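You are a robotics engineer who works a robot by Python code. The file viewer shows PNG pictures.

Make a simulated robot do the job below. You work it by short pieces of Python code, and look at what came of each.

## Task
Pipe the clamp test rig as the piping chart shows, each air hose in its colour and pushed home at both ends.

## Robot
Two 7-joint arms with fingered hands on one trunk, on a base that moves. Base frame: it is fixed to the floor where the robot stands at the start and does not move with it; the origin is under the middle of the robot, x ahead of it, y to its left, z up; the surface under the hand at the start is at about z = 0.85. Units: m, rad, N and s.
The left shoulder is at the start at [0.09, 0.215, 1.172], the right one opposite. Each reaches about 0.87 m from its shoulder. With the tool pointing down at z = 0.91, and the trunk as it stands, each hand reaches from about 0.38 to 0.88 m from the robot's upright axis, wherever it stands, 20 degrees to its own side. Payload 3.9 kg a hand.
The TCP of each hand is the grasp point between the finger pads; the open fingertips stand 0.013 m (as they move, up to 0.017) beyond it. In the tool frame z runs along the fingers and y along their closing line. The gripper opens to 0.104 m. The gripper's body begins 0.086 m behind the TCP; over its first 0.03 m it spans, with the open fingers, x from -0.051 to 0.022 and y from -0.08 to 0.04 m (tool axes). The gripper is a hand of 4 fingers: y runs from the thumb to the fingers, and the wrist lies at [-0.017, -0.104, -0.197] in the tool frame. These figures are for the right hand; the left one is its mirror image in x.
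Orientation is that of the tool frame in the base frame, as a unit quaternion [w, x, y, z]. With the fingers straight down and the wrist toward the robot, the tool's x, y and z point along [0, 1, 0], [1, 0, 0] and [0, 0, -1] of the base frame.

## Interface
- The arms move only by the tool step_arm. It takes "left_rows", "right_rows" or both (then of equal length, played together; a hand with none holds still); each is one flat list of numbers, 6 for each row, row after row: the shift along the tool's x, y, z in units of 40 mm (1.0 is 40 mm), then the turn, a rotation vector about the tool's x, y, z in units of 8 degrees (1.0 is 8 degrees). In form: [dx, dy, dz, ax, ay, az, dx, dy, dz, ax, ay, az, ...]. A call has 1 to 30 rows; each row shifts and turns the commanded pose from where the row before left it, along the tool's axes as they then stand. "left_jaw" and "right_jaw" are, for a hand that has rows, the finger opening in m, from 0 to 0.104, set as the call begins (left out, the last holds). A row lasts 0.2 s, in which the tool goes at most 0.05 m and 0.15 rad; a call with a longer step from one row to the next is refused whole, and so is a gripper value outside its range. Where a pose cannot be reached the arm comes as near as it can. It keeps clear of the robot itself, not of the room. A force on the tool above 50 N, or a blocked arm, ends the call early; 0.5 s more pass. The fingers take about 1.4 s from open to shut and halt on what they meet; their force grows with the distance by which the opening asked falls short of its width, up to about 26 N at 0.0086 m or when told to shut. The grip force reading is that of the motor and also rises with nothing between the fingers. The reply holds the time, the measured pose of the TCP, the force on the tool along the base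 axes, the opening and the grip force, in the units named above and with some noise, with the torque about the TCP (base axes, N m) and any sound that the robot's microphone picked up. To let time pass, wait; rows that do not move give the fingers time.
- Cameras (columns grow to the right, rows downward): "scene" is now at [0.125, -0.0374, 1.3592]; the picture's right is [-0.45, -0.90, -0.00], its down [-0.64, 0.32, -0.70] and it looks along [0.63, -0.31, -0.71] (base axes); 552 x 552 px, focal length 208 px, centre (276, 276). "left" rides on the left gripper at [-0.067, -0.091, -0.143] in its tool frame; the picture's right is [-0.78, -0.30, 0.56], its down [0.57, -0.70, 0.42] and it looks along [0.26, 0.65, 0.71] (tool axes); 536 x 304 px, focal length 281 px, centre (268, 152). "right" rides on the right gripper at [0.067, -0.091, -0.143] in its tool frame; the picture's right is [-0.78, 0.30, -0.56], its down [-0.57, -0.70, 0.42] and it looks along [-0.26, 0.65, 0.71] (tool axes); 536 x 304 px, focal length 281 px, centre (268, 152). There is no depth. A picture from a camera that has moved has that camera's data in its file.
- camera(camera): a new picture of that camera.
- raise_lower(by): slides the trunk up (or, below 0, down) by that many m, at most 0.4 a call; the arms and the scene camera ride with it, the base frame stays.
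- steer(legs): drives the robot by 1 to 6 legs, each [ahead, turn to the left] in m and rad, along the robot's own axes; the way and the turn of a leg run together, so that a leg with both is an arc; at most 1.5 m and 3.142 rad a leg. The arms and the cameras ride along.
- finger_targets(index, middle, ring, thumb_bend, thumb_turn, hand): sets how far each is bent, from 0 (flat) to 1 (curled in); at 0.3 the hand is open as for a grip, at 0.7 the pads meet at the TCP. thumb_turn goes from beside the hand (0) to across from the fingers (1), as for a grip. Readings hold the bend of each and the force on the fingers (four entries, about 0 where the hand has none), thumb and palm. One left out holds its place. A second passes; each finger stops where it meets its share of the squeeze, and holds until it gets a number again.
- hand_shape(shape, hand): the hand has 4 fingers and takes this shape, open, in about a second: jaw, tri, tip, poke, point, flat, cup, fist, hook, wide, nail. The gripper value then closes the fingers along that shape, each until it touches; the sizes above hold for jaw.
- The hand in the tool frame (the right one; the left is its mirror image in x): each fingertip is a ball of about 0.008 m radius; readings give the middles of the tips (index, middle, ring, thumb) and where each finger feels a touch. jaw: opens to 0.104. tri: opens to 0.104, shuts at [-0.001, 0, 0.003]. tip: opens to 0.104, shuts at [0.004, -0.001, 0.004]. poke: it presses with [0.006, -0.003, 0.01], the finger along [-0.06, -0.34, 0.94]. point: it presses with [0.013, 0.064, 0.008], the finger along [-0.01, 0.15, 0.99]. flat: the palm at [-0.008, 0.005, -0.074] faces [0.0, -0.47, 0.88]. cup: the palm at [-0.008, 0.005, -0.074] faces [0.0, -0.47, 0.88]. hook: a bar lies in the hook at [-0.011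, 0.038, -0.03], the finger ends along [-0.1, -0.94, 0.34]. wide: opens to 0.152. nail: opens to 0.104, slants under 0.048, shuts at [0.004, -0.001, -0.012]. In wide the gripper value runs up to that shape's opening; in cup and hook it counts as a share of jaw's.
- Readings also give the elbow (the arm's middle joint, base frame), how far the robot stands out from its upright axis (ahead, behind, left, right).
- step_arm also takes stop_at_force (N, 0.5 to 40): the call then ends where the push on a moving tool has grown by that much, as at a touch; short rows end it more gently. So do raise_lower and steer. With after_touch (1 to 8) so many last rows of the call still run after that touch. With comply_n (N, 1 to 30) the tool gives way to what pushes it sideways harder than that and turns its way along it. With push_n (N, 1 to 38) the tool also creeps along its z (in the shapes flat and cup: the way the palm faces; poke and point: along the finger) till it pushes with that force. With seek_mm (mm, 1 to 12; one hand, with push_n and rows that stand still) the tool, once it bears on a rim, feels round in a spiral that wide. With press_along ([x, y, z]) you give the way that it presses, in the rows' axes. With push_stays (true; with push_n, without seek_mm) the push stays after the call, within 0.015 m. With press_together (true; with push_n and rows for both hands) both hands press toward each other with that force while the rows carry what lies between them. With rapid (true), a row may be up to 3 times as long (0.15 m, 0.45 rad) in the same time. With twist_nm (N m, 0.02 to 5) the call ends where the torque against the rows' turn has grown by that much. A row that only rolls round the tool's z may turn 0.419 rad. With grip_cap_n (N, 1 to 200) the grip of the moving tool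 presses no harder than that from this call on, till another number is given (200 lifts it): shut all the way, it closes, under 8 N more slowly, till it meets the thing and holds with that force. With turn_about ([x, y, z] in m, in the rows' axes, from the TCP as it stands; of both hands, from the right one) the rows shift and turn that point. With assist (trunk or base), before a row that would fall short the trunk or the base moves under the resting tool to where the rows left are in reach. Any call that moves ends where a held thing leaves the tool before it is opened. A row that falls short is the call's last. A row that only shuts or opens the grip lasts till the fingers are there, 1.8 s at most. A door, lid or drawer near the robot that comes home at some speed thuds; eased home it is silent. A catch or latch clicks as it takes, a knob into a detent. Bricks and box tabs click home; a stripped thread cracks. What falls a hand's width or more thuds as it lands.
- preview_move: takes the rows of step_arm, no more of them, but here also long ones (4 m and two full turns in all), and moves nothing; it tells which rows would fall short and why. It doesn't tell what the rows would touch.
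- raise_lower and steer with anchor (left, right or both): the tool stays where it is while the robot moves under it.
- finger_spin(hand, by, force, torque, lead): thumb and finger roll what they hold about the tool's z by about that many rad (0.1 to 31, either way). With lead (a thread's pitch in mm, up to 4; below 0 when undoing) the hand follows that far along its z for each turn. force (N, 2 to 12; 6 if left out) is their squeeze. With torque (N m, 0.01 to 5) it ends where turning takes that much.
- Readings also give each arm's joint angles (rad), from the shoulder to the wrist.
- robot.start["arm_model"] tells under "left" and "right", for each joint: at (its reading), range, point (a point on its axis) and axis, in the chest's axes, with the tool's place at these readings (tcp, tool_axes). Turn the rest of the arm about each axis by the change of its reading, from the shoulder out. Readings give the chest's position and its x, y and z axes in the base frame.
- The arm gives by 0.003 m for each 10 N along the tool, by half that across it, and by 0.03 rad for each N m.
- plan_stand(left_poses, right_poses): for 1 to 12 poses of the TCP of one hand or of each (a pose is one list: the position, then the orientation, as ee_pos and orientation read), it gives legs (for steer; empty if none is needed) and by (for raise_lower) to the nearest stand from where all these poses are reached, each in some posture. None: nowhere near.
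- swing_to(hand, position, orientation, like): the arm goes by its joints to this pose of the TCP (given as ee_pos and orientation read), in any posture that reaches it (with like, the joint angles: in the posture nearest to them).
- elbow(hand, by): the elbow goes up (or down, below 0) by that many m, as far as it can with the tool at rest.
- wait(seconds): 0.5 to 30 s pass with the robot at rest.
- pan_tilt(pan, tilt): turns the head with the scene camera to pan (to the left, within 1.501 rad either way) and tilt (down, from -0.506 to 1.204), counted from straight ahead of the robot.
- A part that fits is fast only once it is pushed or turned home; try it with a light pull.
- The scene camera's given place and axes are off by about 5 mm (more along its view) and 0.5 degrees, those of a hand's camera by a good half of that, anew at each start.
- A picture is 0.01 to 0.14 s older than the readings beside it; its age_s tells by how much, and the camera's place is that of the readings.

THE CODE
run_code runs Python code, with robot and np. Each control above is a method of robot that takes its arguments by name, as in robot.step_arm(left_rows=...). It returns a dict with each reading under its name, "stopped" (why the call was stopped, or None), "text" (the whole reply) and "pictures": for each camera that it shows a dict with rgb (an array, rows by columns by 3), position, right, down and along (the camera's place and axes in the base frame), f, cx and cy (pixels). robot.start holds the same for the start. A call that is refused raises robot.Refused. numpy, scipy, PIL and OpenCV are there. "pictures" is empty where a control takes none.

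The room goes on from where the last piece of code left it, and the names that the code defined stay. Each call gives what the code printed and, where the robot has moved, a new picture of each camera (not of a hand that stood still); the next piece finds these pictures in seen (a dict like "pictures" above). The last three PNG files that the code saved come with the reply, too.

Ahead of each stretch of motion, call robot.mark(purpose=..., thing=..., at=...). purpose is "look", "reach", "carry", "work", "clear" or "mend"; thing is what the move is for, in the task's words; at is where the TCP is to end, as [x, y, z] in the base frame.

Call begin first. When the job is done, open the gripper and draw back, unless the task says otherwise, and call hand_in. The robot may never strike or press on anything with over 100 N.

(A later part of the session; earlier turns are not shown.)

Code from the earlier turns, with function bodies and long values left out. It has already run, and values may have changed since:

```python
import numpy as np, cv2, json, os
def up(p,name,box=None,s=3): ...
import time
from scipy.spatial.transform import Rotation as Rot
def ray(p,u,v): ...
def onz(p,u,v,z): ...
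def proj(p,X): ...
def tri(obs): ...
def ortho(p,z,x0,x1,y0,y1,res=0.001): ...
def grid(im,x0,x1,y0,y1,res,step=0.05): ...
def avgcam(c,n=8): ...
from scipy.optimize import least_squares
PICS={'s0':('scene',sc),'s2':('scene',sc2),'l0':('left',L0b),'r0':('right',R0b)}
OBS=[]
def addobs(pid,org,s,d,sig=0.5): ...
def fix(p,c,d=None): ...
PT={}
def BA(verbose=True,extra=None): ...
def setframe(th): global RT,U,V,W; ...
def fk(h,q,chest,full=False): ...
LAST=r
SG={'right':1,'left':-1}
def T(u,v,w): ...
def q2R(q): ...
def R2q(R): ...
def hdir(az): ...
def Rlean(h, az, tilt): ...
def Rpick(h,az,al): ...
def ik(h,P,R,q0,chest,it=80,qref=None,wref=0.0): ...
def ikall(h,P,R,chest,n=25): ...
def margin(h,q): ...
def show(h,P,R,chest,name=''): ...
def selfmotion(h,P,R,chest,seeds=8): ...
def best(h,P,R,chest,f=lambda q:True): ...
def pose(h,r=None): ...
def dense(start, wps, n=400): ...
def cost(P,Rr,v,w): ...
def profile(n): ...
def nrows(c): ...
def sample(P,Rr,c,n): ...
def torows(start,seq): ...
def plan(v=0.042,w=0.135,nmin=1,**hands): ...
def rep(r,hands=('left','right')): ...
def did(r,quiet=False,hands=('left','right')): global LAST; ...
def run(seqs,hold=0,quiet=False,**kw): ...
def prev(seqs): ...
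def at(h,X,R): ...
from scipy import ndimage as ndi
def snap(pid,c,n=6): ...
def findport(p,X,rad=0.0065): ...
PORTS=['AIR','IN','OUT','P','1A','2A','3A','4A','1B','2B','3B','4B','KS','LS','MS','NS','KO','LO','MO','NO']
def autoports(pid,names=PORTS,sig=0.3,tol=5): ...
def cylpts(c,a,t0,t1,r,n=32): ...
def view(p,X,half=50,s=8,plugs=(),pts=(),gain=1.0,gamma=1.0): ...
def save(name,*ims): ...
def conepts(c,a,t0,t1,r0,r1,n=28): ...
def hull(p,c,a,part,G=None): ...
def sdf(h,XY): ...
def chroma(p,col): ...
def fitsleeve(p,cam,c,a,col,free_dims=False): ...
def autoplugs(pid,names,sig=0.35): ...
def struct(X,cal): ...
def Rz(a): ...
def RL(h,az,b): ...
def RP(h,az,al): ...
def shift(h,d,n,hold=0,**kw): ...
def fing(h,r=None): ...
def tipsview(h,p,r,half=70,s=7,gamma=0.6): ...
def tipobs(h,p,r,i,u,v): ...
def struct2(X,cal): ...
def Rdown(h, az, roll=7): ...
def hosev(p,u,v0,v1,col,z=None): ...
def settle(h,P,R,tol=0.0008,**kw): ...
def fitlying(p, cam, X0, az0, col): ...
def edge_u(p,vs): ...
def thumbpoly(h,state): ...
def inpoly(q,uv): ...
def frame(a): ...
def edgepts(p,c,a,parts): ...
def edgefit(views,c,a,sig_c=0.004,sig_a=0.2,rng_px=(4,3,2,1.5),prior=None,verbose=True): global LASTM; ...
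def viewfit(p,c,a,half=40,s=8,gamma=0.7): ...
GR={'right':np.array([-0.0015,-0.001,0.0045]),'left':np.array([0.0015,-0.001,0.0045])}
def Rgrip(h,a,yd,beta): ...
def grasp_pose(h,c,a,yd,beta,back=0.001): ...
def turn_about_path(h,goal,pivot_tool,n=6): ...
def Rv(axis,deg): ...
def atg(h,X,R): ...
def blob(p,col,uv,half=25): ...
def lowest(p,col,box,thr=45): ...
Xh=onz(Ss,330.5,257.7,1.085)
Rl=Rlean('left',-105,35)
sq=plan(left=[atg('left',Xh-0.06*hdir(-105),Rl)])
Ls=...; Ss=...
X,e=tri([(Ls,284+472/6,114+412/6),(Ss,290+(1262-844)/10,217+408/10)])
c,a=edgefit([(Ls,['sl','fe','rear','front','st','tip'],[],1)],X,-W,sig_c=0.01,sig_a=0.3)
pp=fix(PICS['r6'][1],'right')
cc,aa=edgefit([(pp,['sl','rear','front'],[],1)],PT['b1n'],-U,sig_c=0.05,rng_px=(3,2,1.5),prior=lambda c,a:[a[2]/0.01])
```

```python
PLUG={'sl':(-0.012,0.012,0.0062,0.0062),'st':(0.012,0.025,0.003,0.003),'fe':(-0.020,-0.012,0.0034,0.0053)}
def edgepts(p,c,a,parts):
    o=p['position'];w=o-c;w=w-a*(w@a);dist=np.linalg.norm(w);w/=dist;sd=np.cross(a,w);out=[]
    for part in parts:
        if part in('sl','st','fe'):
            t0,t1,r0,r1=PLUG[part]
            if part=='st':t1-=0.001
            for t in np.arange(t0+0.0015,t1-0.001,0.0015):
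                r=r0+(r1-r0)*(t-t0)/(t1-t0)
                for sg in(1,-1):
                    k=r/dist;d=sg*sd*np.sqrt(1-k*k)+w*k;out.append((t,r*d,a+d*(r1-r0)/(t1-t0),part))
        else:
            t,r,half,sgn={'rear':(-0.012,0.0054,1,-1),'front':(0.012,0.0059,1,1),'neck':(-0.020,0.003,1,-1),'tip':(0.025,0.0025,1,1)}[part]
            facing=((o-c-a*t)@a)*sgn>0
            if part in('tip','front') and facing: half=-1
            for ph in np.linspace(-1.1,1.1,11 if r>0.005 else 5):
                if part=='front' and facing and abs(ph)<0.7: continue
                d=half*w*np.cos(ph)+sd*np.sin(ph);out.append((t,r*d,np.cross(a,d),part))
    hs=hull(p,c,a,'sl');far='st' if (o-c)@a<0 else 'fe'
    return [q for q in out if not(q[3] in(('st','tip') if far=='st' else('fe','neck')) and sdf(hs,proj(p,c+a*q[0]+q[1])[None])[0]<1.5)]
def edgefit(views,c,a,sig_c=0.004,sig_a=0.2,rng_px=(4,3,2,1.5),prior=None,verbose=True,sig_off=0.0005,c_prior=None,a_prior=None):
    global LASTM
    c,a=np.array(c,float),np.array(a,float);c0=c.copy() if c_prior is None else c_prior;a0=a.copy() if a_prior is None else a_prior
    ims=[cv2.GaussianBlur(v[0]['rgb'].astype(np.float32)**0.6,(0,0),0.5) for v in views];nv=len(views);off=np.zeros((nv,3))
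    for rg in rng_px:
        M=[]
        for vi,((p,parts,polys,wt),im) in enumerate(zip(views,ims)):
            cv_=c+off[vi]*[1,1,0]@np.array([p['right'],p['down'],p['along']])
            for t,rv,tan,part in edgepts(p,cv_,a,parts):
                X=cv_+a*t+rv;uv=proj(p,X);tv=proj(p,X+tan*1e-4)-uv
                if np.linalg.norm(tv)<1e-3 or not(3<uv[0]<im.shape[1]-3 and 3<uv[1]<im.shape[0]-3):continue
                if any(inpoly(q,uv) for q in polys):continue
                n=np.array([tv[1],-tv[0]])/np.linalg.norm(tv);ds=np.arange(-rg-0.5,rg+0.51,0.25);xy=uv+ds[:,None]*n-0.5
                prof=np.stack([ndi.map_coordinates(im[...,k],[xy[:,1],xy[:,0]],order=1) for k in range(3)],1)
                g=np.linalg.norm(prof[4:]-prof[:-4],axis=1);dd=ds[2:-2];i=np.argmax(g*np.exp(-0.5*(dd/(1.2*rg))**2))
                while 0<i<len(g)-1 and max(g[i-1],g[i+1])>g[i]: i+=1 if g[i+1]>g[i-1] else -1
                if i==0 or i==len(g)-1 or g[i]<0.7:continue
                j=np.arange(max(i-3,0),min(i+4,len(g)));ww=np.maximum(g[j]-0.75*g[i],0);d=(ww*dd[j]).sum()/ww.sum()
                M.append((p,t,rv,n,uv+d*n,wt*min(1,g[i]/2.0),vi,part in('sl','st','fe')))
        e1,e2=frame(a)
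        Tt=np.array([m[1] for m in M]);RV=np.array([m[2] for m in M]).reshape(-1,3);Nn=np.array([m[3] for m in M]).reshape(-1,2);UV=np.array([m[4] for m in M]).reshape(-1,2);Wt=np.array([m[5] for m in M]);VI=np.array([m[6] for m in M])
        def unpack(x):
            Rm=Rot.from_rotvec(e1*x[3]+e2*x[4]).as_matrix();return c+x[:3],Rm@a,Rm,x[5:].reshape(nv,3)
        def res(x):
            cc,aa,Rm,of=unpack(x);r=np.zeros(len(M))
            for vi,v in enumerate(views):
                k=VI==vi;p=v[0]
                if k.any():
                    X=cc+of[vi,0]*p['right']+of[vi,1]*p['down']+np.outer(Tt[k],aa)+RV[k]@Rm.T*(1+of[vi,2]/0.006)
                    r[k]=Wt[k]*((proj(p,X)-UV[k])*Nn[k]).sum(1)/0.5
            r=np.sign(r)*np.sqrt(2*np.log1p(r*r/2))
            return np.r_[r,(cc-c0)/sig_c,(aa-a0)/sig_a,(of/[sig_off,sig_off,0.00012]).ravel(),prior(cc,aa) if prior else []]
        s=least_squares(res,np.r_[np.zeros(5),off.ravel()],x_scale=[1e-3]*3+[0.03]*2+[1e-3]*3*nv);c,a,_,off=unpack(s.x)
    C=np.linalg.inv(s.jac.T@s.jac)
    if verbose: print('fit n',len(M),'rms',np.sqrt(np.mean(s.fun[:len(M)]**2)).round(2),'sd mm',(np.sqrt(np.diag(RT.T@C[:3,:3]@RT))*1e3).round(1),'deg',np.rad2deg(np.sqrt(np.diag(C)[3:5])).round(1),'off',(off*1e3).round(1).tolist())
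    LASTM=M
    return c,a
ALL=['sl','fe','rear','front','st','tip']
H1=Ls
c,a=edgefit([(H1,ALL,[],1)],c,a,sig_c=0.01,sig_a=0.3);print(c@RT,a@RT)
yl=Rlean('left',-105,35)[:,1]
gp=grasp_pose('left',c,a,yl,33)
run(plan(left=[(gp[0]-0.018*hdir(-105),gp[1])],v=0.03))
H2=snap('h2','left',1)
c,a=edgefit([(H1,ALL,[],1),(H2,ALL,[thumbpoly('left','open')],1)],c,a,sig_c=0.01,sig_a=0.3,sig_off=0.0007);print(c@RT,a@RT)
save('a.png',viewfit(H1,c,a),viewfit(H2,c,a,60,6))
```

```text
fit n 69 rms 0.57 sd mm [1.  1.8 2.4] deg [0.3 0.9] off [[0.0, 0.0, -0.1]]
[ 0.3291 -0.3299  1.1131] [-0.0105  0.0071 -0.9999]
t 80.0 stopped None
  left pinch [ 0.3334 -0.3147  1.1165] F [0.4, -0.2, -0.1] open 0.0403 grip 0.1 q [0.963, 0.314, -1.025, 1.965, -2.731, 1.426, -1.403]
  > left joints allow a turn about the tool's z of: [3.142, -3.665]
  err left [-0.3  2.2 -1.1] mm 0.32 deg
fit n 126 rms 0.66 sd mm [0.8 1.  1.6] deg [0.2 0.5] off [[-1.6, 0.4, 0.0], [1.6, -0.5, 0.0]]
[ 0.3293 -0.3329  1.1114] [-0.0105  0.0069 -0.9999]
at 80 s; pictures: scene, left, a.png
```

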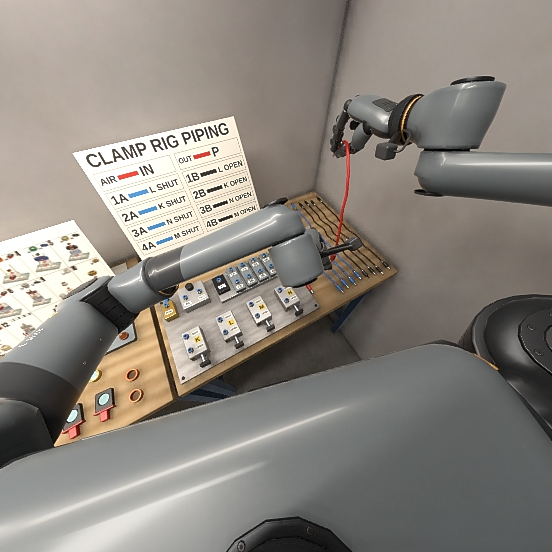

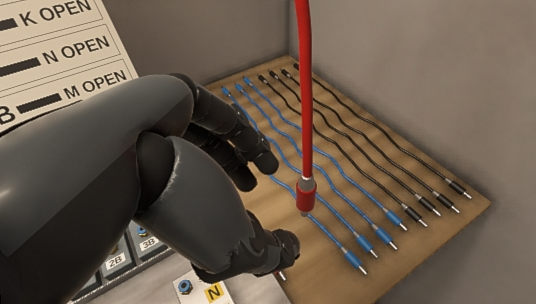

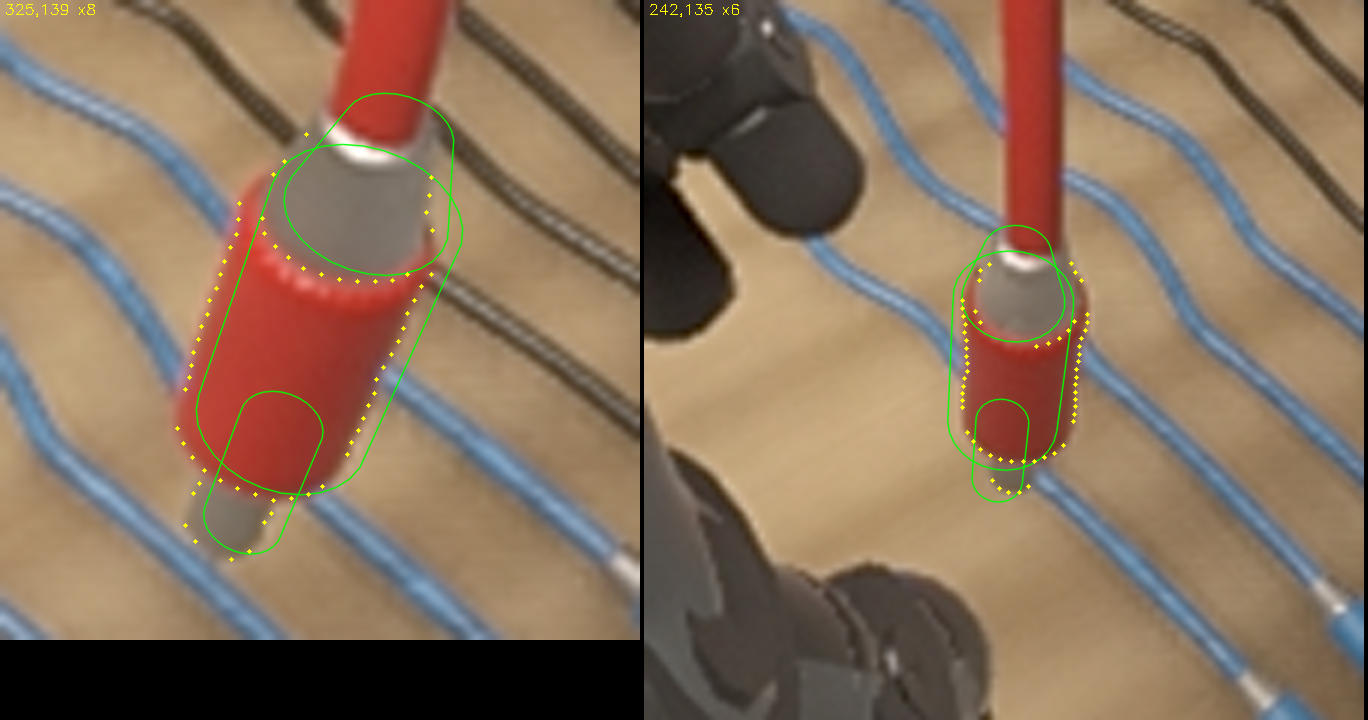

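```python
def uvfit(p,c,a,polys=()):
    cc,aa=edgefit([(p,ALL,list(polys),1)],c,a,sig_c=0.02,sig_a=0.3,verbose=False,sig_off=1e-5);return proj(p,cc),cc@RT
print(uvfit(H1,c,a),uvfit(H2,c,a))
for i in range(2):
    did(robot.wait(seconds=0.5),True);q=snap('h3','left',1);print(LAST['t'],uvfit(q,c,a),q['position'])
for q in(H1,H2):
    for n in('b1n','b3n'):
        print(n,fitsleeve(q,'left',PT[n],-U,'b'))
```

```text
(array([362.3665, 180.3898]), array([ 0.3292, -0.33  ,  1.1129])) (array([304.8494, 195.5044]), array([ 0.329 , -0.3345,  1.1106]))
81.4 (array([298.1984, 196.839 ]), array([ 0.3294, -0.3302,  1.1126])) [ 0.3143 -0.1912  1.2686]
81.9 (array([303.5129, 196.3415]), array([ 0.3288, -0.3341,  1.1106])) [ 0.3143 -0.1912  1.2686]
b1n [ 0.1968 -0.0424]
b3n [-0.1653 -0.3233]
b1n [ 0.5851 -0.3842]
b3n [ 0.4879 -0.6689]
at 82 s; pictures: scene
```

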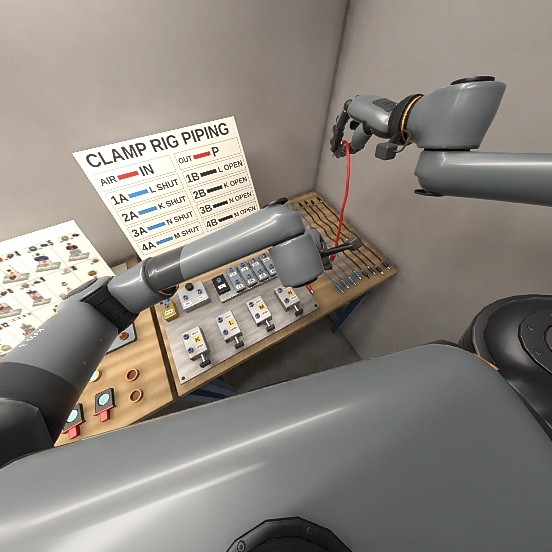

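```python
c=T(0.3291,-0.3321,1.1116)
gp=grasp_pose('left',c,-W,yl,33,back=0.001)
run(plan(left=[gp],v=0.02),left_jaw=0.028)
settle('left',*gp)
H3=snap('h3','left',1)
r=did(robot.step_arm(left_rows=[0.]*6*2,left_jaw=0.0,grip_cap_n=12),hands=('left',));fing('left')
H4=snap('h4','left',1)
save('a.png',view(H3,c,50,7,[(c,-W)],gamma=0.7),view(H4,c,50,7,[(c,-W)],gamma=0.7))
```

```text
t 83.3 stopped None
  left pinch [ 0.3285 -0.3349  1.1171] F [-0.2, 0.2, 0.6] open 0.0271 grip 0.0 q [1.103, 0.29, -1.108, 1.888, -2.683, 1.382, -1.293]
  > left joints allow a turn about the tool's z of: [2.967, -1.571]
  err left [-0.5  1.5  0.8] mm 0.33 deg
t 83.8 stopped None
  left pinch [ 0.3294 -0.3375  1.1154] F [-0.5, -0.2, -0.5] open 0.0263 grip 0.1 q [1.098, 0.293, -1.112, 1.888, -2.691, 1.361, -1.295]
  > left joints allow a turn about the tool's z of: [2.967, -1.571]
  err left [ 0.4 -1.1 -0.9] mm 0.57 deg
t 85.4 stopped None
  left pinch [ 0.3293 -0.3375  1.1155] F [-0.3, 0.2, -0.1] open 0.0066 grip 12.2 q [1.098, 0.293, -1.112, 1.888, -2.69, 1.361, -1.295]
  > left joints allow a turn about the tool's z of: [2.967, -1.571]
   left_bend [0.68, 0.68, 0.97, 0.68, 1.0]
   left_finger forces [4.3, 6.5, 0.0, 0.0, 11.2, 0.1]
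   left_fingertips [[-0.0083, 0.0112, 0.0028], [0.0111, 0.011, 0.004], [0.0298, -0.0061, -0.0568], [-0.0003, -0.0094, 0.0032]]
   left_touch [[-0.0043, 0.0085, 0.0006], [0.0081, 0.0067, 0.0049], None, [0.0005, -0.0042, 0.0027]]
   left_wrist_torque [-0.02, 0.04, -0.01]
at 85 s; pictures: scene, left, a.png
```

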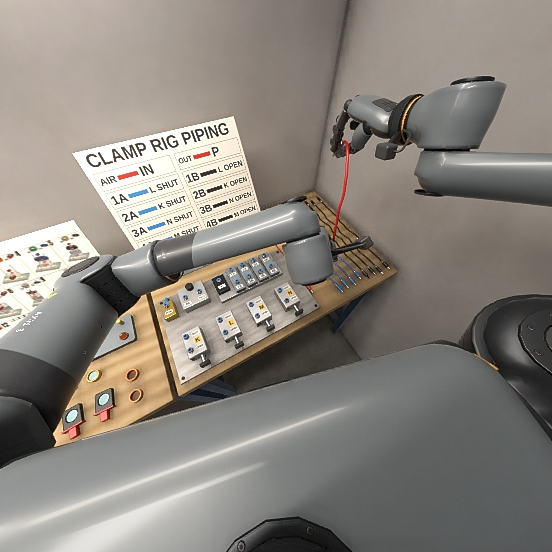

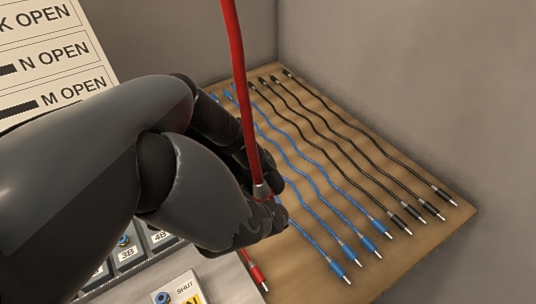

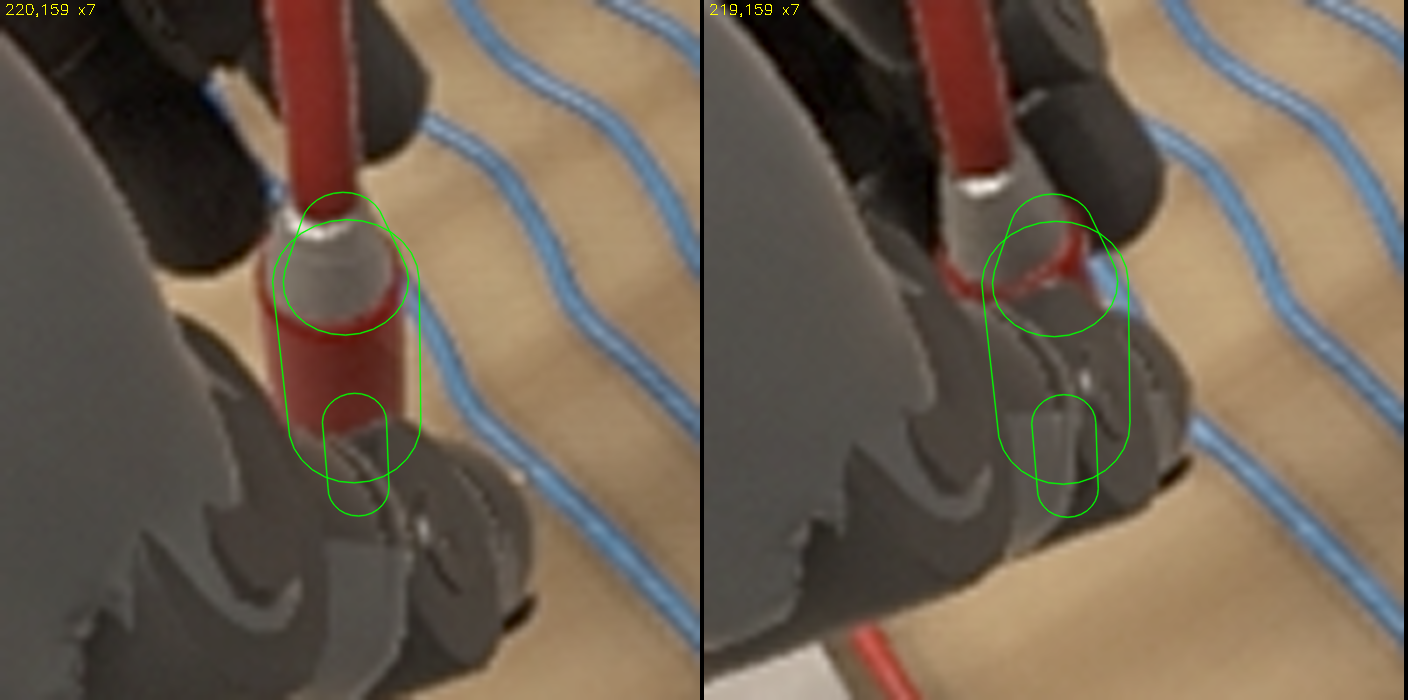

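```python
CAMT={}
for h,pid in(('left','h4'),('right','h1r')):
    q=fix(PICS[pid][1],h);P,R=pose(h)
    CAMT[h]=(R.T@(q['position']-P),R.T@np.array([q['right'],q['down'],q['along']]).T,q['f'])
print(CAMT)
def camat(h,P,R):
    o,A,f=CAMT[h];B=R@A;return dict(position=P+R@o,right=B[:,0],down=B[:,1],along=B[:,2],f=f,cx=268.,cy=152.)
def mutual(pl,pr):
    for h,o,(P,R),(P2,R2) in(('left','right',pl,pr),('right','left',pr,pl)):
        cam=camat(h,P,R);X=P2+R2@(GR[o]+[0,0,0.02]);d=cam['position']-X
        print(h,'cam sees',proj(cam,X).round(),'dist %.3f'%np.linalg.norm(d),'from (tool of other)',(R2.T@d/np.linalg.norm(d)).round(2))
    print('cam gap',np.linalg.norm(camat('left',*pl)['position']-camat('right',*pr)['position']).round(3))
pl1=atg('left',T(0.45,-0.10,1.06),Rlean('left',-100,30));pr1=atg('right',T(0.45,-0.21,1.08),Rlean('right',100,30));mutual(pl1,pr1)
pl1=atg('left',T(0.45,-0.10,1.06),Rlean('left',-115,30));pr1=atg('right',T(0.45,-0.21,1.07),Rlean('right',115,30));mutual(pl1,pr1)
pl2=atg('left',T(0.538,0.04,0.97),Rlean('left',-80,25));pr2=atg('right',T(0.546,-0.052,0.96),Rlean('right',70,25));mutual(pl2,pr2)
```

```text
{'left': (array([-0.063 , -0.09  , -0.1374]), array([[-0.7763,  0.5742,  0.2601],
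       [-0.2996, -0.6992,  0.6492],
       [ 0.5546,  0.4261,  0.7148]]), 281.4), 'right': (array([ 0.0708, -0.0926, -0.1383]), array([[-0.7724, -0.5748, -0.2703],
       [ 0.2939, -0.7007,  0.65  ],
       [-0.5631,  0.4226,  0.7102]]), 281.4)}
left cam sees [398. 144.] dist 0.217 from (tool of other) [ 0.92 -0.27 -0.28]
right cam sees [157. 180.] dist 0.249 from (tool of other) [-0.88 -0.26 -0.41]
cam gap 0.167
left cam sees [370. 135.] dist 0.233 from (tool of other) [ 0.97  0.   -0.24]
right cam sees [176. 154.] dist 0.250 from (tool of other) [-0.95 -0.02 -0.32]
cam gap 0.209
left cam sees [391. 190.] dist 0.220 from (tool of other) [ 0.48 -0.53 -0.7 ]
right cam sees [133. 221.] dist 0.191 from (tool of other) [-0.53 -0.44 -0.72]
cam gap 0.044
at 85 s; pictures: none, as the robot has not moved
```

```python
robot.mark(purpose="carry",thing="red air hose",at=[float(x) for x in PT['P']+0.04*W])
pl1=atg('left',T(0.46,-0.07,1.04),Rlean('left',-112,30));pr1=atg('right',T(0.46,-0.17,1.05),Rlean('right',112,30));mutual(pl1,pr1)
sq=plan(left=[pl1],right=[pr1],v=0.036)
if 'every row' in prev(sq)['text']:
    run(sq);fing('left');fing('right')
    A1=snap('a1l','left',3);B1=snap('a1r','right',3);ST1=LAST
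    save('a.png',view(A1,pose('right')[0],50,8,gamma=0.6),view(B1,pose('left')[0],50,8,gamma=0.6))
```

```text
left cam sees [367. 145.] dist 0.225 from (tool of other) [ 0.96 -0.07 -0.28]
right cam sees [179. 164.] dist 0.243 from (tool of other) [-0.93 -0.09 -0.35]
cam gap 0.19
12 rows: every row is in reach
left fingertips at the last pose, as now bent (base frame): [[0.473, 0.043, 1.046], [0.475, 0.059, 1.036], [0.462, 0.108, 1.08], [0.454, 0.052, 1.044]]
right fingertips at the last pose, as now bent (base frame): [[0.487, -0.038, 1.055], [0.502, -0.045, 1.045], [0.522, -0.093, 1.094], [0.479, -0.05, 1.052]]
t 88.4 stopped None
  left pinch [ 0.4589 -0.0762  1.044 ] F [-0.5, -0.4, 0.5] open 0.0065 grip 12.1 q [0.855, 1.286, -1.161, 2.124, -2.276, 0.593, -1.775]
  right pinch [ 0.4584 -0.1674  1.0531] F [0.3, -0.8, -0.4] open 0.0022 grip 12.6 q [1.365, 1.229, -1.738, 2.119, 1.504, -0.278, 0.637]
  > left joints allow a turn about the tool's z of: [0.349, -5.76]
  > right joints allow a turn about the tool's z of: [0.0, 0.0]
  err left [-0.4 -1.7  0.6] mm 0.29 deg
  err right [-0.9 -1.8 -0.3] mm 0.56 deg
   left_bend [0.69, 0.68, 1.0, 0.68, 1.0]
   left_finger forces [4.2, 7.5, 0.0, 0.0, 10.4, 0.0]
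   left_fingertips [[-0.0083, 0.0112, 0.0028], [0.0111, 0.011, 0.004], [0.03, -0.005, -0.0641], [-0.0007, -0.0094, 0.0014]]
   left_touch [[-0.0037, 0.007, 0.0009], [0.008, 0.0072, 0.0045], None, [0.001, -0.0033, 0.0033]]
   left_wrist_torque [0.0, -0.02, -0.02]
   right_bend [0.72, 0.67, 1.0, 0.68, 1.0]
   right_finger forces [3.8, 10.6, 0.1, 0.0, 11.0, 0.0]
   right_fingertips [[0.0068, 0.0009, 0.0013], [-0.0111, 0.0109, 0.0053], [-0.0304, -0.0044, -0.0633], [0.0004, -0.0095, 0.002]]
   right_touch [[0.0016, 0.0004, 0.0018], [-0.009, 0.0071, 0.0052], None, [-0.0021, -0.0042, 0.0027]]
   right_wrist_torque [0.05, 0.0, 0.0]
at 88 s; pictures: scene, right, left, a.png
```

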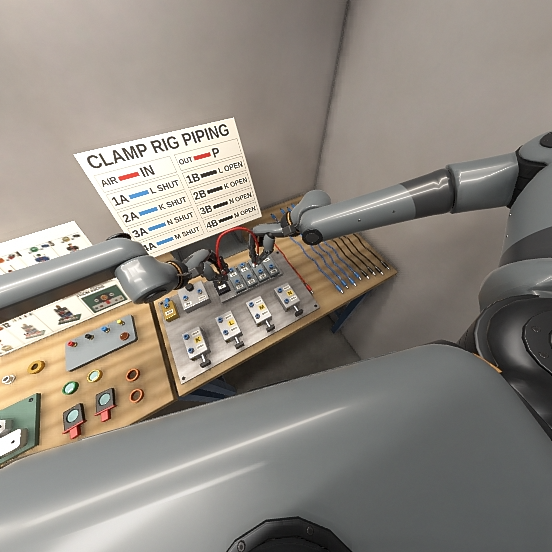

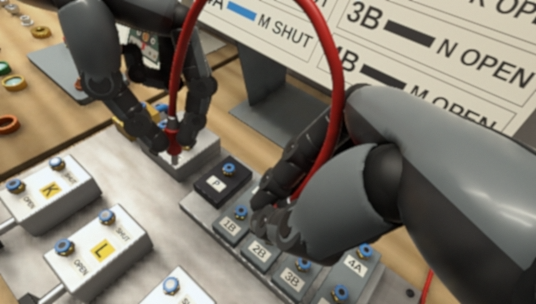

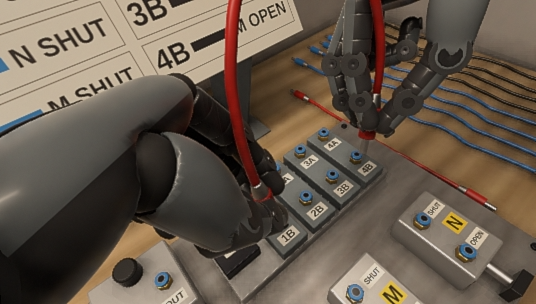

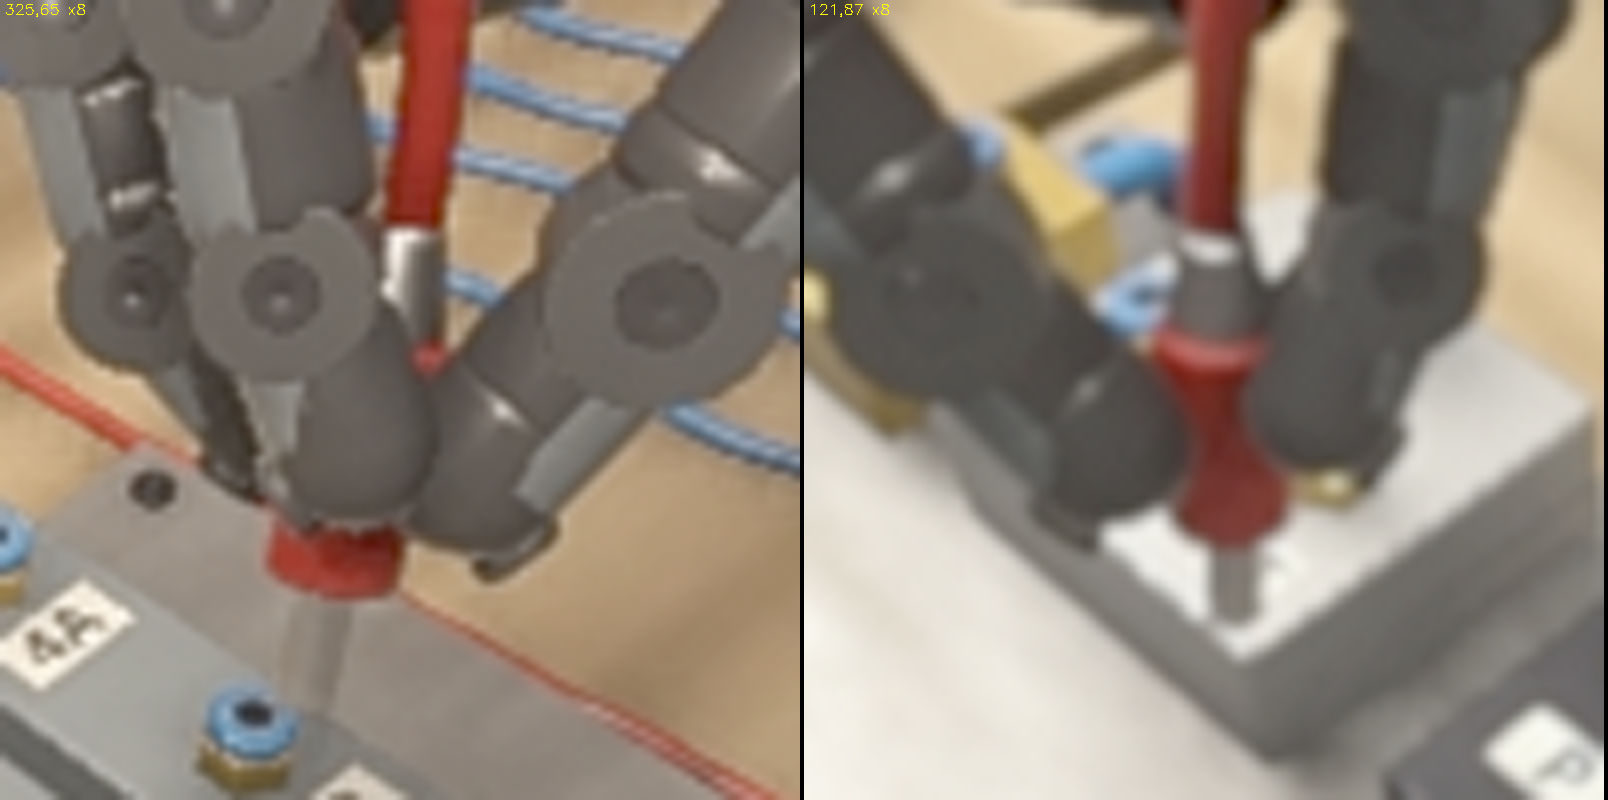

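```python
for pid in('a1l','a1r'): autoports(pid,tol=4)
PICS.pop('h1s',None);PICS.pop('h1r',None)
def prune():
    used={o[0] for o in OBS}
    for k in list(PICS):
        if k not in used: PICS.pop(k)
raw={k:PICS[k][1] for k in('a1l','a1r')};prune()
t0=time.time();BA(True,struct2);print(time.time()-t0)
for n in PORTS: print(n,PT[n]@RT)
A1=fix(raw['a1l'],'left');B1=fix(raw['a1r'],'right')
def touchprior(h,r,sig=0.0007):
    P,R=pose(h,r);pts=[P+R@np.array(t) for t in (r.get(h+'_touch') or []) if t is not None]
    return lambda c,a:[(np.linalg.norm(np.cross(X-c,a))-0.0060)/sig for X in pts]
def intool(h,c,a,r=None):
    P,R=pose(h,r);return R.T@(c-P),R.T@a
def inworld(h,ct,at_,r=None):
    P,R=pose(h,r);return P+R@ct,R@at_
occR=[np.array([(325+x/8,65+y/8) for x,y in[(0,0),(380,0),(380,280),(430,375),(470,330),(560,250),(800,0),(800,300),(560,560),(480,590),(410,535),(330,535),(260,505),(200,480)]])]
c,a=inworld('right',np.array([-0.004,0.001,0.003]),np.array([0,0.2,0.98]))
c,a=edgefit([(A1,ALL+['neck'],occR,1)],c,a,sig_c=0.003,sig_a=0.2,prior=touchprior('right',ST1));IR=intool('right',c,a);print(IR,a@RT);i1=viewfit(A1,c,a,40,9)
occL=[np.array([(121+(x-804)/8,87+y/8) for x,y in[(804,0),(1000,150),(1160,350),(1200,440),(1170,500),(1090,560),(804,300)]]),np.array([(121+(x-804)/8,87+y/8) for x,y in[(1330,0),(1600,0),(1400,480),(1290,480),(1240,420),(1265,300)]])]
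ownL=np.array([(0,100),(200,130),(252,198),(260,203),(272,199),(292,215),(280,260),(0,304)],float)
c,a=inworld('left',np.array([0.002,0.002,0.003]),np.array([0.5,0,0.866]))
c,a=edgefit([(B1,ALL,occL,1),(A1,['fe','rear','neck'],[ownL],1)],c,a,sig_c=0.003,sig_a=0.2,prior=touchprior('left',ST1));IL=intool('left',c,a);print(IL,a@RT)
save('a.png',i1,viewfit(B1,c,a,30,9),viewfit(A1,c,a,30,9))
```

```text
a1l {'OUT': array([1.4, 0.4]), '4A': array([ 0.7, -0.6]), '2B': array([ 1.1, -0.2])}
a1r {'P': array([-1.3,  0.8]), '4A': array([-1.7,  0.6]), '1B': array([-2.4,  0.1])}
s0 rms 0.25 []
s2 rms 0.28 []
l0 rms 0.14 []
r0 rms 0.26 []
l1 rms 0.1 []
r1 rms 0.12 []
r2 rms 0.12 []
l2 rms 0.18 []
r3 rms 0.21 []
a1l rms 0.14 []
a1r rms 0.1 []
{'scene': array([-0.005 , -0.0007, -0.0006, -0.0174, -0.0013, -0.0019]), 'left': array([ 0.0003,  0.0041,  0.0039, -0.0006,  0.0044,  0.0003]), 'right': array([-0.004 , -0.    ,  0.0014,  0.0031,  0.0037, -0.0036])}
5.362053155899048
AIR [0.5456 0.1407 0.9025]
IN [0.5364 0.0741 0.9095]
OUT [0.5363 0.0242 0.9094]
P [ 0.5448 -0.0512  0.9092]
1A [ 0.5673 -0.1063  0.909 ]
2A [ 0.5673 -0.1523  0.909 ]
3A [ 0.5673 -0.1983  0.909 ]
4A [ 0.5674 -0.2444  0.909 ]
1B [ 0.509  -0.1064  0.909 ]
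2B [ 0.5091 -0.1525  0.909 ]
3B [ 0.5091 -0.1986  0.909 ]
4B [ 0.5091 -0.2446  0.9089]
KS [0.4051 0.1109 0.9105]
LS [ 0.405  -0.0005  0.9106]
MS [ 0.405  -0.1119  0.9105]
NS [ 0.4049 -0.2232  0.9105]
KO [0.3585 0.1109 0.9106]
LO [ 0.3584 -0.0005  0.9105]
MO [ 0.3584 -0.1119  0.9105]
NO [ 0.3583 -0.2232  0.9105]
fit n 38 rms 0.93 sd mm [0.4 0.6 0.5] deg [2.1 2.2] off [[0.0, 0.1, -0.1]]
(array([-0.0044,  0.0019,  0.0033]), array([0.2761, 0.2004, 0.9402])) [-0.0811  0.7278 -0.6812]
fit n 54 rms 0.78 sd mm [0.3 0.4 0.6] deg [0.6 0.4] off [[-0.4, -0.2, -0.1], [0.1, 0.3, -0.0]]
(array([0.0042, 0.0018, 0.0042]), array([ 0.4682, -0.1146,  0.8761])) [-0.1208  0.0092 -0.9926]
at 88 s; pictures: a.png
```

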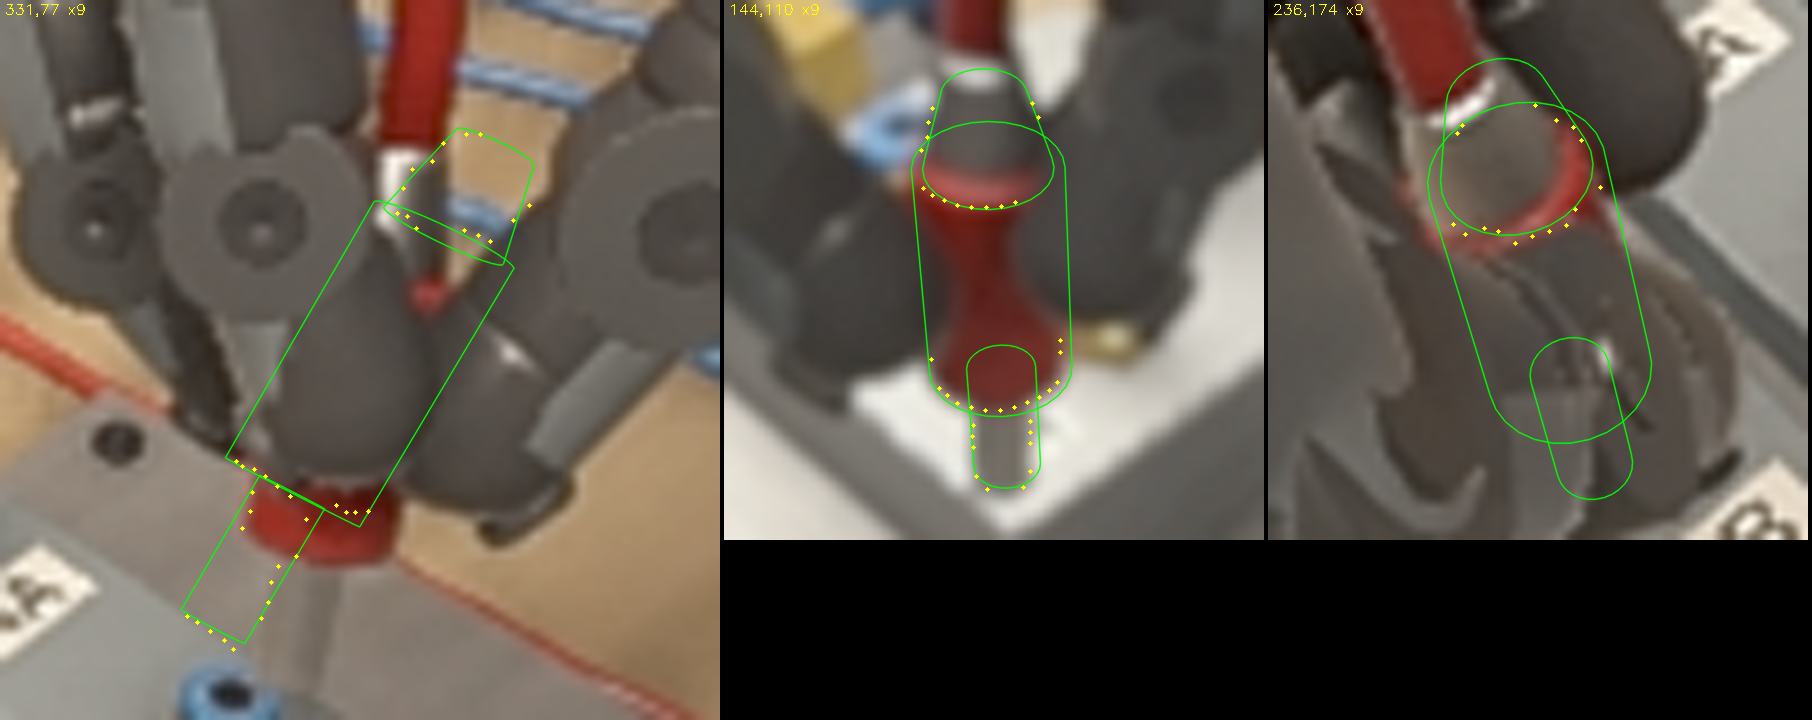

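```python
def findport2(p,X,cam,tol=4):
    dz=(X-p['position'])@p['along'];r=0.0065*p['f']/dz;uv=proj(p,X);H,Wd=p['rgb'].shape[:2]
    if dz<0.03 or not(r+2<uv[0]<Wd-r-2 and r+2<uv[1]<H-r-2):return None
    im=p['rgb'].astype(float);b=im[...,2]-im[...,0]
    ph=np.linspace(0,2*np.pi,20,endpoint=False);cs=np.outer(np.cos(ph),U)+np.outer(np.sin(ph),V)
    inn=proj(p,np.concatenate([X+cs*k for k in(0.001,0.0018,0.0025)]))-uv;out=proj(p,np.concatenate([X+cs*k for k in(0.0042,0.005)]))-uv
    def val(pts,d): return ndi.map_coordinates(b,[(pts+uv+d-0.5)[:,1],(pts+uv+d-0.5)[:,0]],order=1)
    def score(d): return val(out,d).mean()-val(inn,d).mean()-0.3*val(out,d).std()
    g=[np.array([x,y]) for x in np.arange(-tol,tol+.1,0.7) for y in np.arange(-tol,tol+.1,0.7)];d=max(g,key=score)
    from scipy.optimize import minimize
    d=minimize(lambda d:-score(d),d,method='Nelder-Mead',options=dict(xatol=0.02,fatol=0.01,initial_simplex=[d,d+[.4,0],d+[0,.4]])).x
    if np.percentile(val(out,d),10)<15 or score(d)<14 or np.abs(d).max()>tol:return None
    return uv+d
def autoports(pid,names=PORTS,sig=0.3,tol=4):
    c,p=PICS[pid];p=fix(p,c);got={}
    for n in names:
        uv=findport2(p,PT[n],c,tol)
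        if uv is not None:
            OBS[:]=[o for o in OBS if not(o[0]==pid and o[1]==n)]
            OBS.append((pid,n,uv[0],uv[1],sig*(1.5 if c=='right' else 1)));got[n]=(uv-proj(p,PT[n])).round(1).tolist()
    print(pid,got)
for pid in('l0','l1','l2','a1l','a1r'): autoports(pid,tol=3)
BA(True,struct2)
for n in PORTS: print(n,PT[n]@RT,end=' ')
A1=fix(raw['a1l'],'left');B1=fix(raw['a1r'],'right')
def lmfit(lms,c,a,prior=None,sig=0.7):
    e1,e2=frame(a)
    def un(x): aa=a+e1*x[3]+e2*x[4];return c+x[:3],aa/np.linalg.norm(aa)
    def res(x):
        cc,aa=un(x);return np.concatenate([(proj(p,cc+aa*t)-np.array(uv))/sig for p,t,uv in lms]+[x[:3]/0.004,x[3:]/0.5,prior(cc,aa) if prior else []])
    s=least_squares(res,np.zeros(5),x_scale=[1e-3]*3+[0.03]*2);print('lm res',s.fun.round(1));return un(s.x)
c,a=inworld('right',np.array([-0.004,0.001,0.003]),np.array([-0.4,0,0.92]),ST1)
c,a=lmfit([(A1,-0.020,(325+415/8,65+232/8)),(A1,0.012,(325+335/8,65+565/8)),(A1,0.025,(325+305/8,65+712/8))],c,a,touchprior('right',ST1));print(intool('right',c,a,ST1))
c,a=edgefit([(A1,ALL+['neck'],occR,1)],c,a,sig_c=0.003,sig_a=0.2,prior=touchprior('right',ST1),rng_px=(2,1.5,1.5));IR=intool('right',c,a,ST1);print(IR,a@RT)
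save('a.png',viewfit(A1,c,a,40,9),viewfit(B1,c,a,40,9))
```

```text
l0 {'2A': [-0.5, 0.4], '3A': [-0.6, 0.2], '4A': [-0.6, 0.0]}
l1 {'3A': [-0.2, -0.6], '4A': [-0.3, -0.6]}
l2 {'IN': [0.3, 0.4], 'OUT': [0.3, 0.3], 'P': [0.4, 0.3], '1A': [0.5, 0.5], '2A': [0.4, 0.3], '3A': [0.7, 0.3], '4A': [0.5, 0.2], '1B': [0.5, 0.3], '2B': [0.5, 0.3], '3B': [0.5, 0.1]}
a1l {'OUT': [0.5, 0.3], '3A': [0.3, 0.2], '4A': [0.1, 0.1], '2B': [0.3, 0.1], '3B': [0.3, -0.1], '4B': [0.2, -0.1], 'MS': [3.0, 1.4], 'NS': [2.4, 0.7], 'NO': [2.9, 0.5]}
a1r {'P': [-0.3, 0.1], '4A': [-0.7, 0.1], '1B': [-0.5, 0.0], '4B': [-0.6, -0.1], 'LS': [-2.7, 0.7], 'KO': [-2.6, 1.2], 'LO': [-3.0, 0.8]}
s0 rms 0.25 []
s2 rms 0.27 []
l0 rms 0.13 []
r0 rms 0.26 []
l1 rms 0.11 []
r1 rms 0.12 []
r2 rms 0.12 []
l2 rms 0.15 []
r3 rms 0.21 []
a1l rms 0.1 []
a1r rms 0.17 []
{'scene': array([-0.0049,  0.0002, -0.0004, -0.0164, -0.0014, -0.0025]), 'left': array([ 0.0002,  0.0042,  0.0041, -0.0004,  0.0046,  0.0004]), 'right': array([-0.0039, -0.0001,  0.001 ,  0.0029,  0.0035, -0.0032])}
AIR [0.5443 0.1402 0.903 ] IN [0.5365 0.0742 0.9086] OUT [0.5365 0.0243 0.9086] P [ 0.5449 -0.0511  0.9091] 1A [ 0.5674 -0.1062  0.9083] 2A [ 0.5674 -0.1523  0.9083] 3A [ 0.5675 -0.1984  0.9083] 4A [ 0.5676 -0.2445  0.9083] 1B [ 0.5091 -0.1064  0.9084] 2B [ 0.5092 -0.1525  0.9083] 3B [ 0.5092 -0.1986  0.9083] 4B [ 0.5093 -0.2447  0.9083] KS [0.4026 0.1095 0.9131] LS [ 0.4027 -0.001   0.9131] MS [ 0.4027 -0.1116  0.9131] NS [ 0.4028 -0.2221  0.913 ] KO [0.3565 0.1095 0.913 ] LO [ 0.3565 -0.0011  0.9131] MO [ 0.3566 -0.1116  0.913 ] NO [ 0.3567 -0.2222  0.9131] lm res [-0.   0.2  0.2  1.1  0.1 -1.4 -0.   0.5 -0.6 -1.4 -0.5  0.5  1.5  1.2]
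(array([-0.0037,  0.002 ,  0.0058]), array([ 0.2157, -0.0919,  0.9721]))
fit n 36 rms 0.55 sd mm [0.4 0.6 0.5] deg [3.4 2.6] off [[-0.2, -0.0, -0.1]]
(array([-0.0035,  0.0021,  0.0061]), array([ 0.2375, -0.0937,  0.9669])) [-0.3469  0.5995 -0.7213]
at 88 s; pictures: a.png
```

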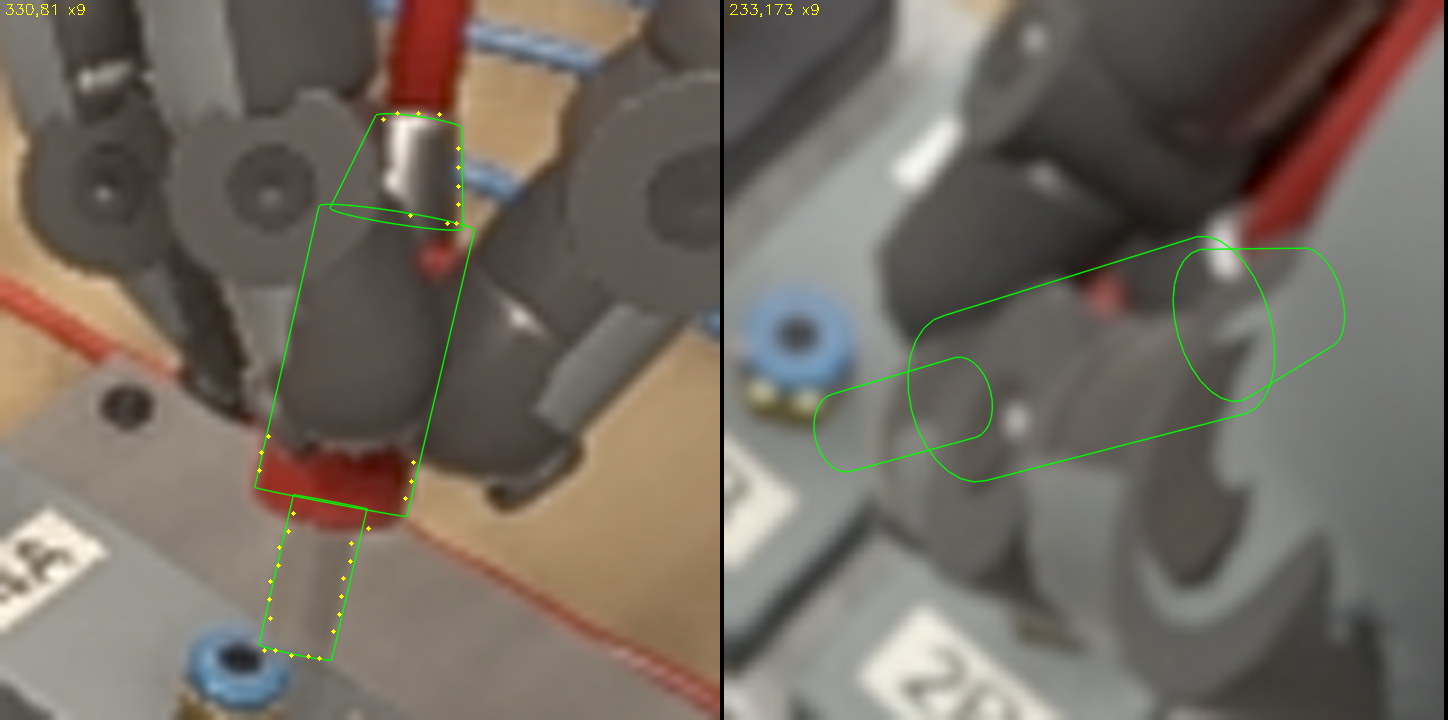

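```python
PLUG={'sl':(-0.012,0.012,0.0062,0.0062),'st':(0.012,0.0255,0.003,0.003),'fe':(-0.0205,-0.012,0.0034,0.0053)}
c,a=lmfit([(A1,-0.0205,(325+415/8,65+238/8)),(A1,0.012,(325+335/8,65+565/8)),(A1,0.0255,(325+305/8,65+712/8)),(B1,-0.0205,(292,200.3))],c,a,touchprior('right',ST1));print(intool('right',c,a,ST1))
IR=intool('right',c,a,ST1)
save('a.png',view(A1,c,40,9,[(c,a)],gamma=0.6),view(B1,c,40,9,[(c,a)],gamma=0.6))
```

```text
lm res [-1.2 -0.1 -0.1  1.3  0.3 -2.1  0.2  1.3  0.   0.  -0.1  0.4  0.5 -0.7  1.6  1.2]
(array([-0.0038,  0.0022,  0.0066]), array([-0.0592, -0.0749,  0.9954]))
at 88 s; pictures: a.png
```

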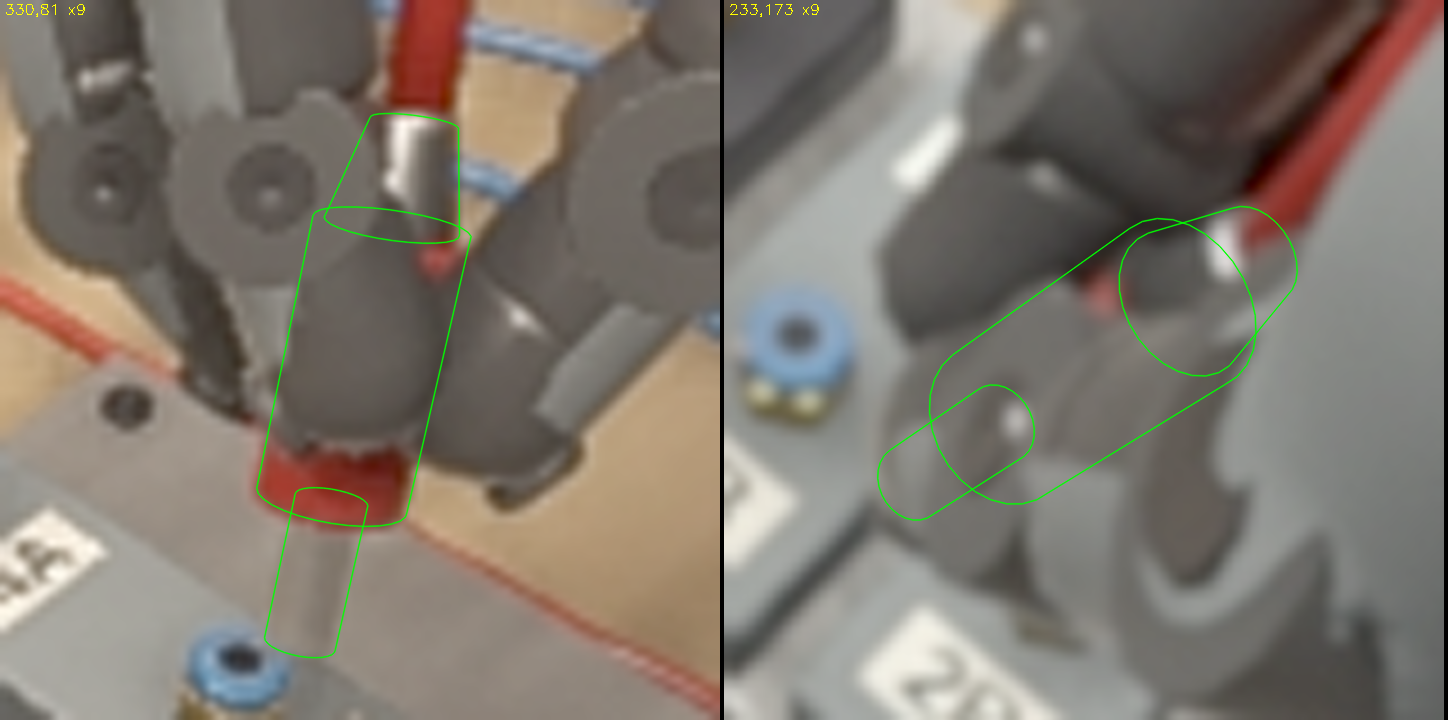

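```python
def Rins(h,at_,az):
    yw=hdir(az-90*SG[h]);y=np.array([0,1.,0]);y=y-at_*(y@at_);y/=np.linalg.norm(y)
    return np.array([-W,yw,np.cross(-W,yw)]).T@np.array([at_,y,np.cross(at_,y)])
TIP=0.0255
def inspose(h,I,port,az,hgt):
    R=Rins(h,I[1],az);return (PT[port]+hgt*W-R@(I[0]+I[1]*TIP),R)
robot.mark(purpose="carry",thing="red air hose",at=[float(x) for x in inspose('left',IL,'OUT',-90,0)[0]])
pl=inspose('left',IL,'OUT',-90,0.008);pr=atg('right',T(0.535,-0.08,0.975),Rlean('right',92,25));mutual(pl,pr)
sq=plan(left=[(pl[0]+0.025*W,pl[1]),pl],right=[pr],v=0.03)
if 'every row' in prev(sq)['text']:
    run(sq);fing('left');fing('right')
    A2=snap('a2l','left',3);B2=snap('a2r','right',3);ST2=LAST
    save('a.png',view(A2,pose('right')[0],50,8,[inworld('right',*IR)],gamma=0.6),view(B2,pose('left')[0],50,8,[inworld('left',*IL)],[PT['OUT']],gamma=0.6))
```

```text
left cam sees [407. 145.] dist 0.198 from (tool of other) [ 0.77 -0.52 -0.37]
right cam sees [153. 195.] dist 0.246 from (tool of other) [-0.74 -0.27 -0.61]
cam gap 0.121
8 rows: every row is in reach
left fingertips at the last pose, as now bent (base frame): [[0.522, 0.158, 0.95], [0.519, 0.174, 0.94], [0.485, 0.215, 0.989], [0.501, 0.159, 0.945]]
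right fingertips at the last pose, as now bent (base frame): [[0.537, 0.071, 0.981], [0.551, 0.06, 0.97], [0.551, 0.011, 1.025], [0.528, 0.063, 0.978]]
t 90.6 stopped None
  left pinch [0.5338 0.0187 0.9453] F [0.0, 0.8, -0.7] open 0.0055 grip 12.1 q [0.337, 1.192, -0.826, 2.018, -2.859, 0.667, -1.468]
  right pinch [ 0.5354 -0.0742  0.9765] F [1.1, -0.1, 0.2] open 0.0019 grip 11.8 q [0.96, 0.756, -1.464, 1.808, 0.48, -0.632, 1.543]
  > left joints allow a turn about the tool's z of: [2.618, -5.236]
  > right joints allow a turn about the tool's z of: [2.443, -2.269]
  err left [-0.4  1.4 -0.8] mm 0.26 deg
  err right [-0.4  1.1 -1.6] mm 0.37 deg
   left_bend [0.69, 0.68, 1.0, 0.69, 1.0]
   left_finger forces [4.0, 8.1, 0.0, 0.0, 10.5, 0.1]
   left_fingertips [[-0.0083, 0.0112, 0.0028], [0.0111, 0.011, 0.004], [0.0304, -0.0048, -0.065], [0.0001, -0.0089, 0.0034]]
   left_touch [[-0.004, 0.0062, 0.0015], [0.0073, 0.0072, 0.0055], None, [0.001, -0.0033, 0.0031]]
   left_wrist_torque [-0.01, -0.03, -0.02]
   right_bend [0.72, 0.67, 1.0, 0.68, 1.0]
   right_finger forces [0.0, 10.3, 0.0, 0.0, 11.7, 0.0]
   right_fingertips [[0.0065, 0.0004, 0.0022], [-0.0111, 0.0109, 0.0053], [-0.0304, -0.0044, -0.0633], [0.0004, -0.0095, 0.002]]
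   right_touch [None, [-0.0098, 0.0071, 0.0049], None, [-0.0017, -0.004, 0.0013]]
   right_wrist_torque [0.0, -0.03, -0.01]
at 91 s; pictures: scene, right, left, a.png
```

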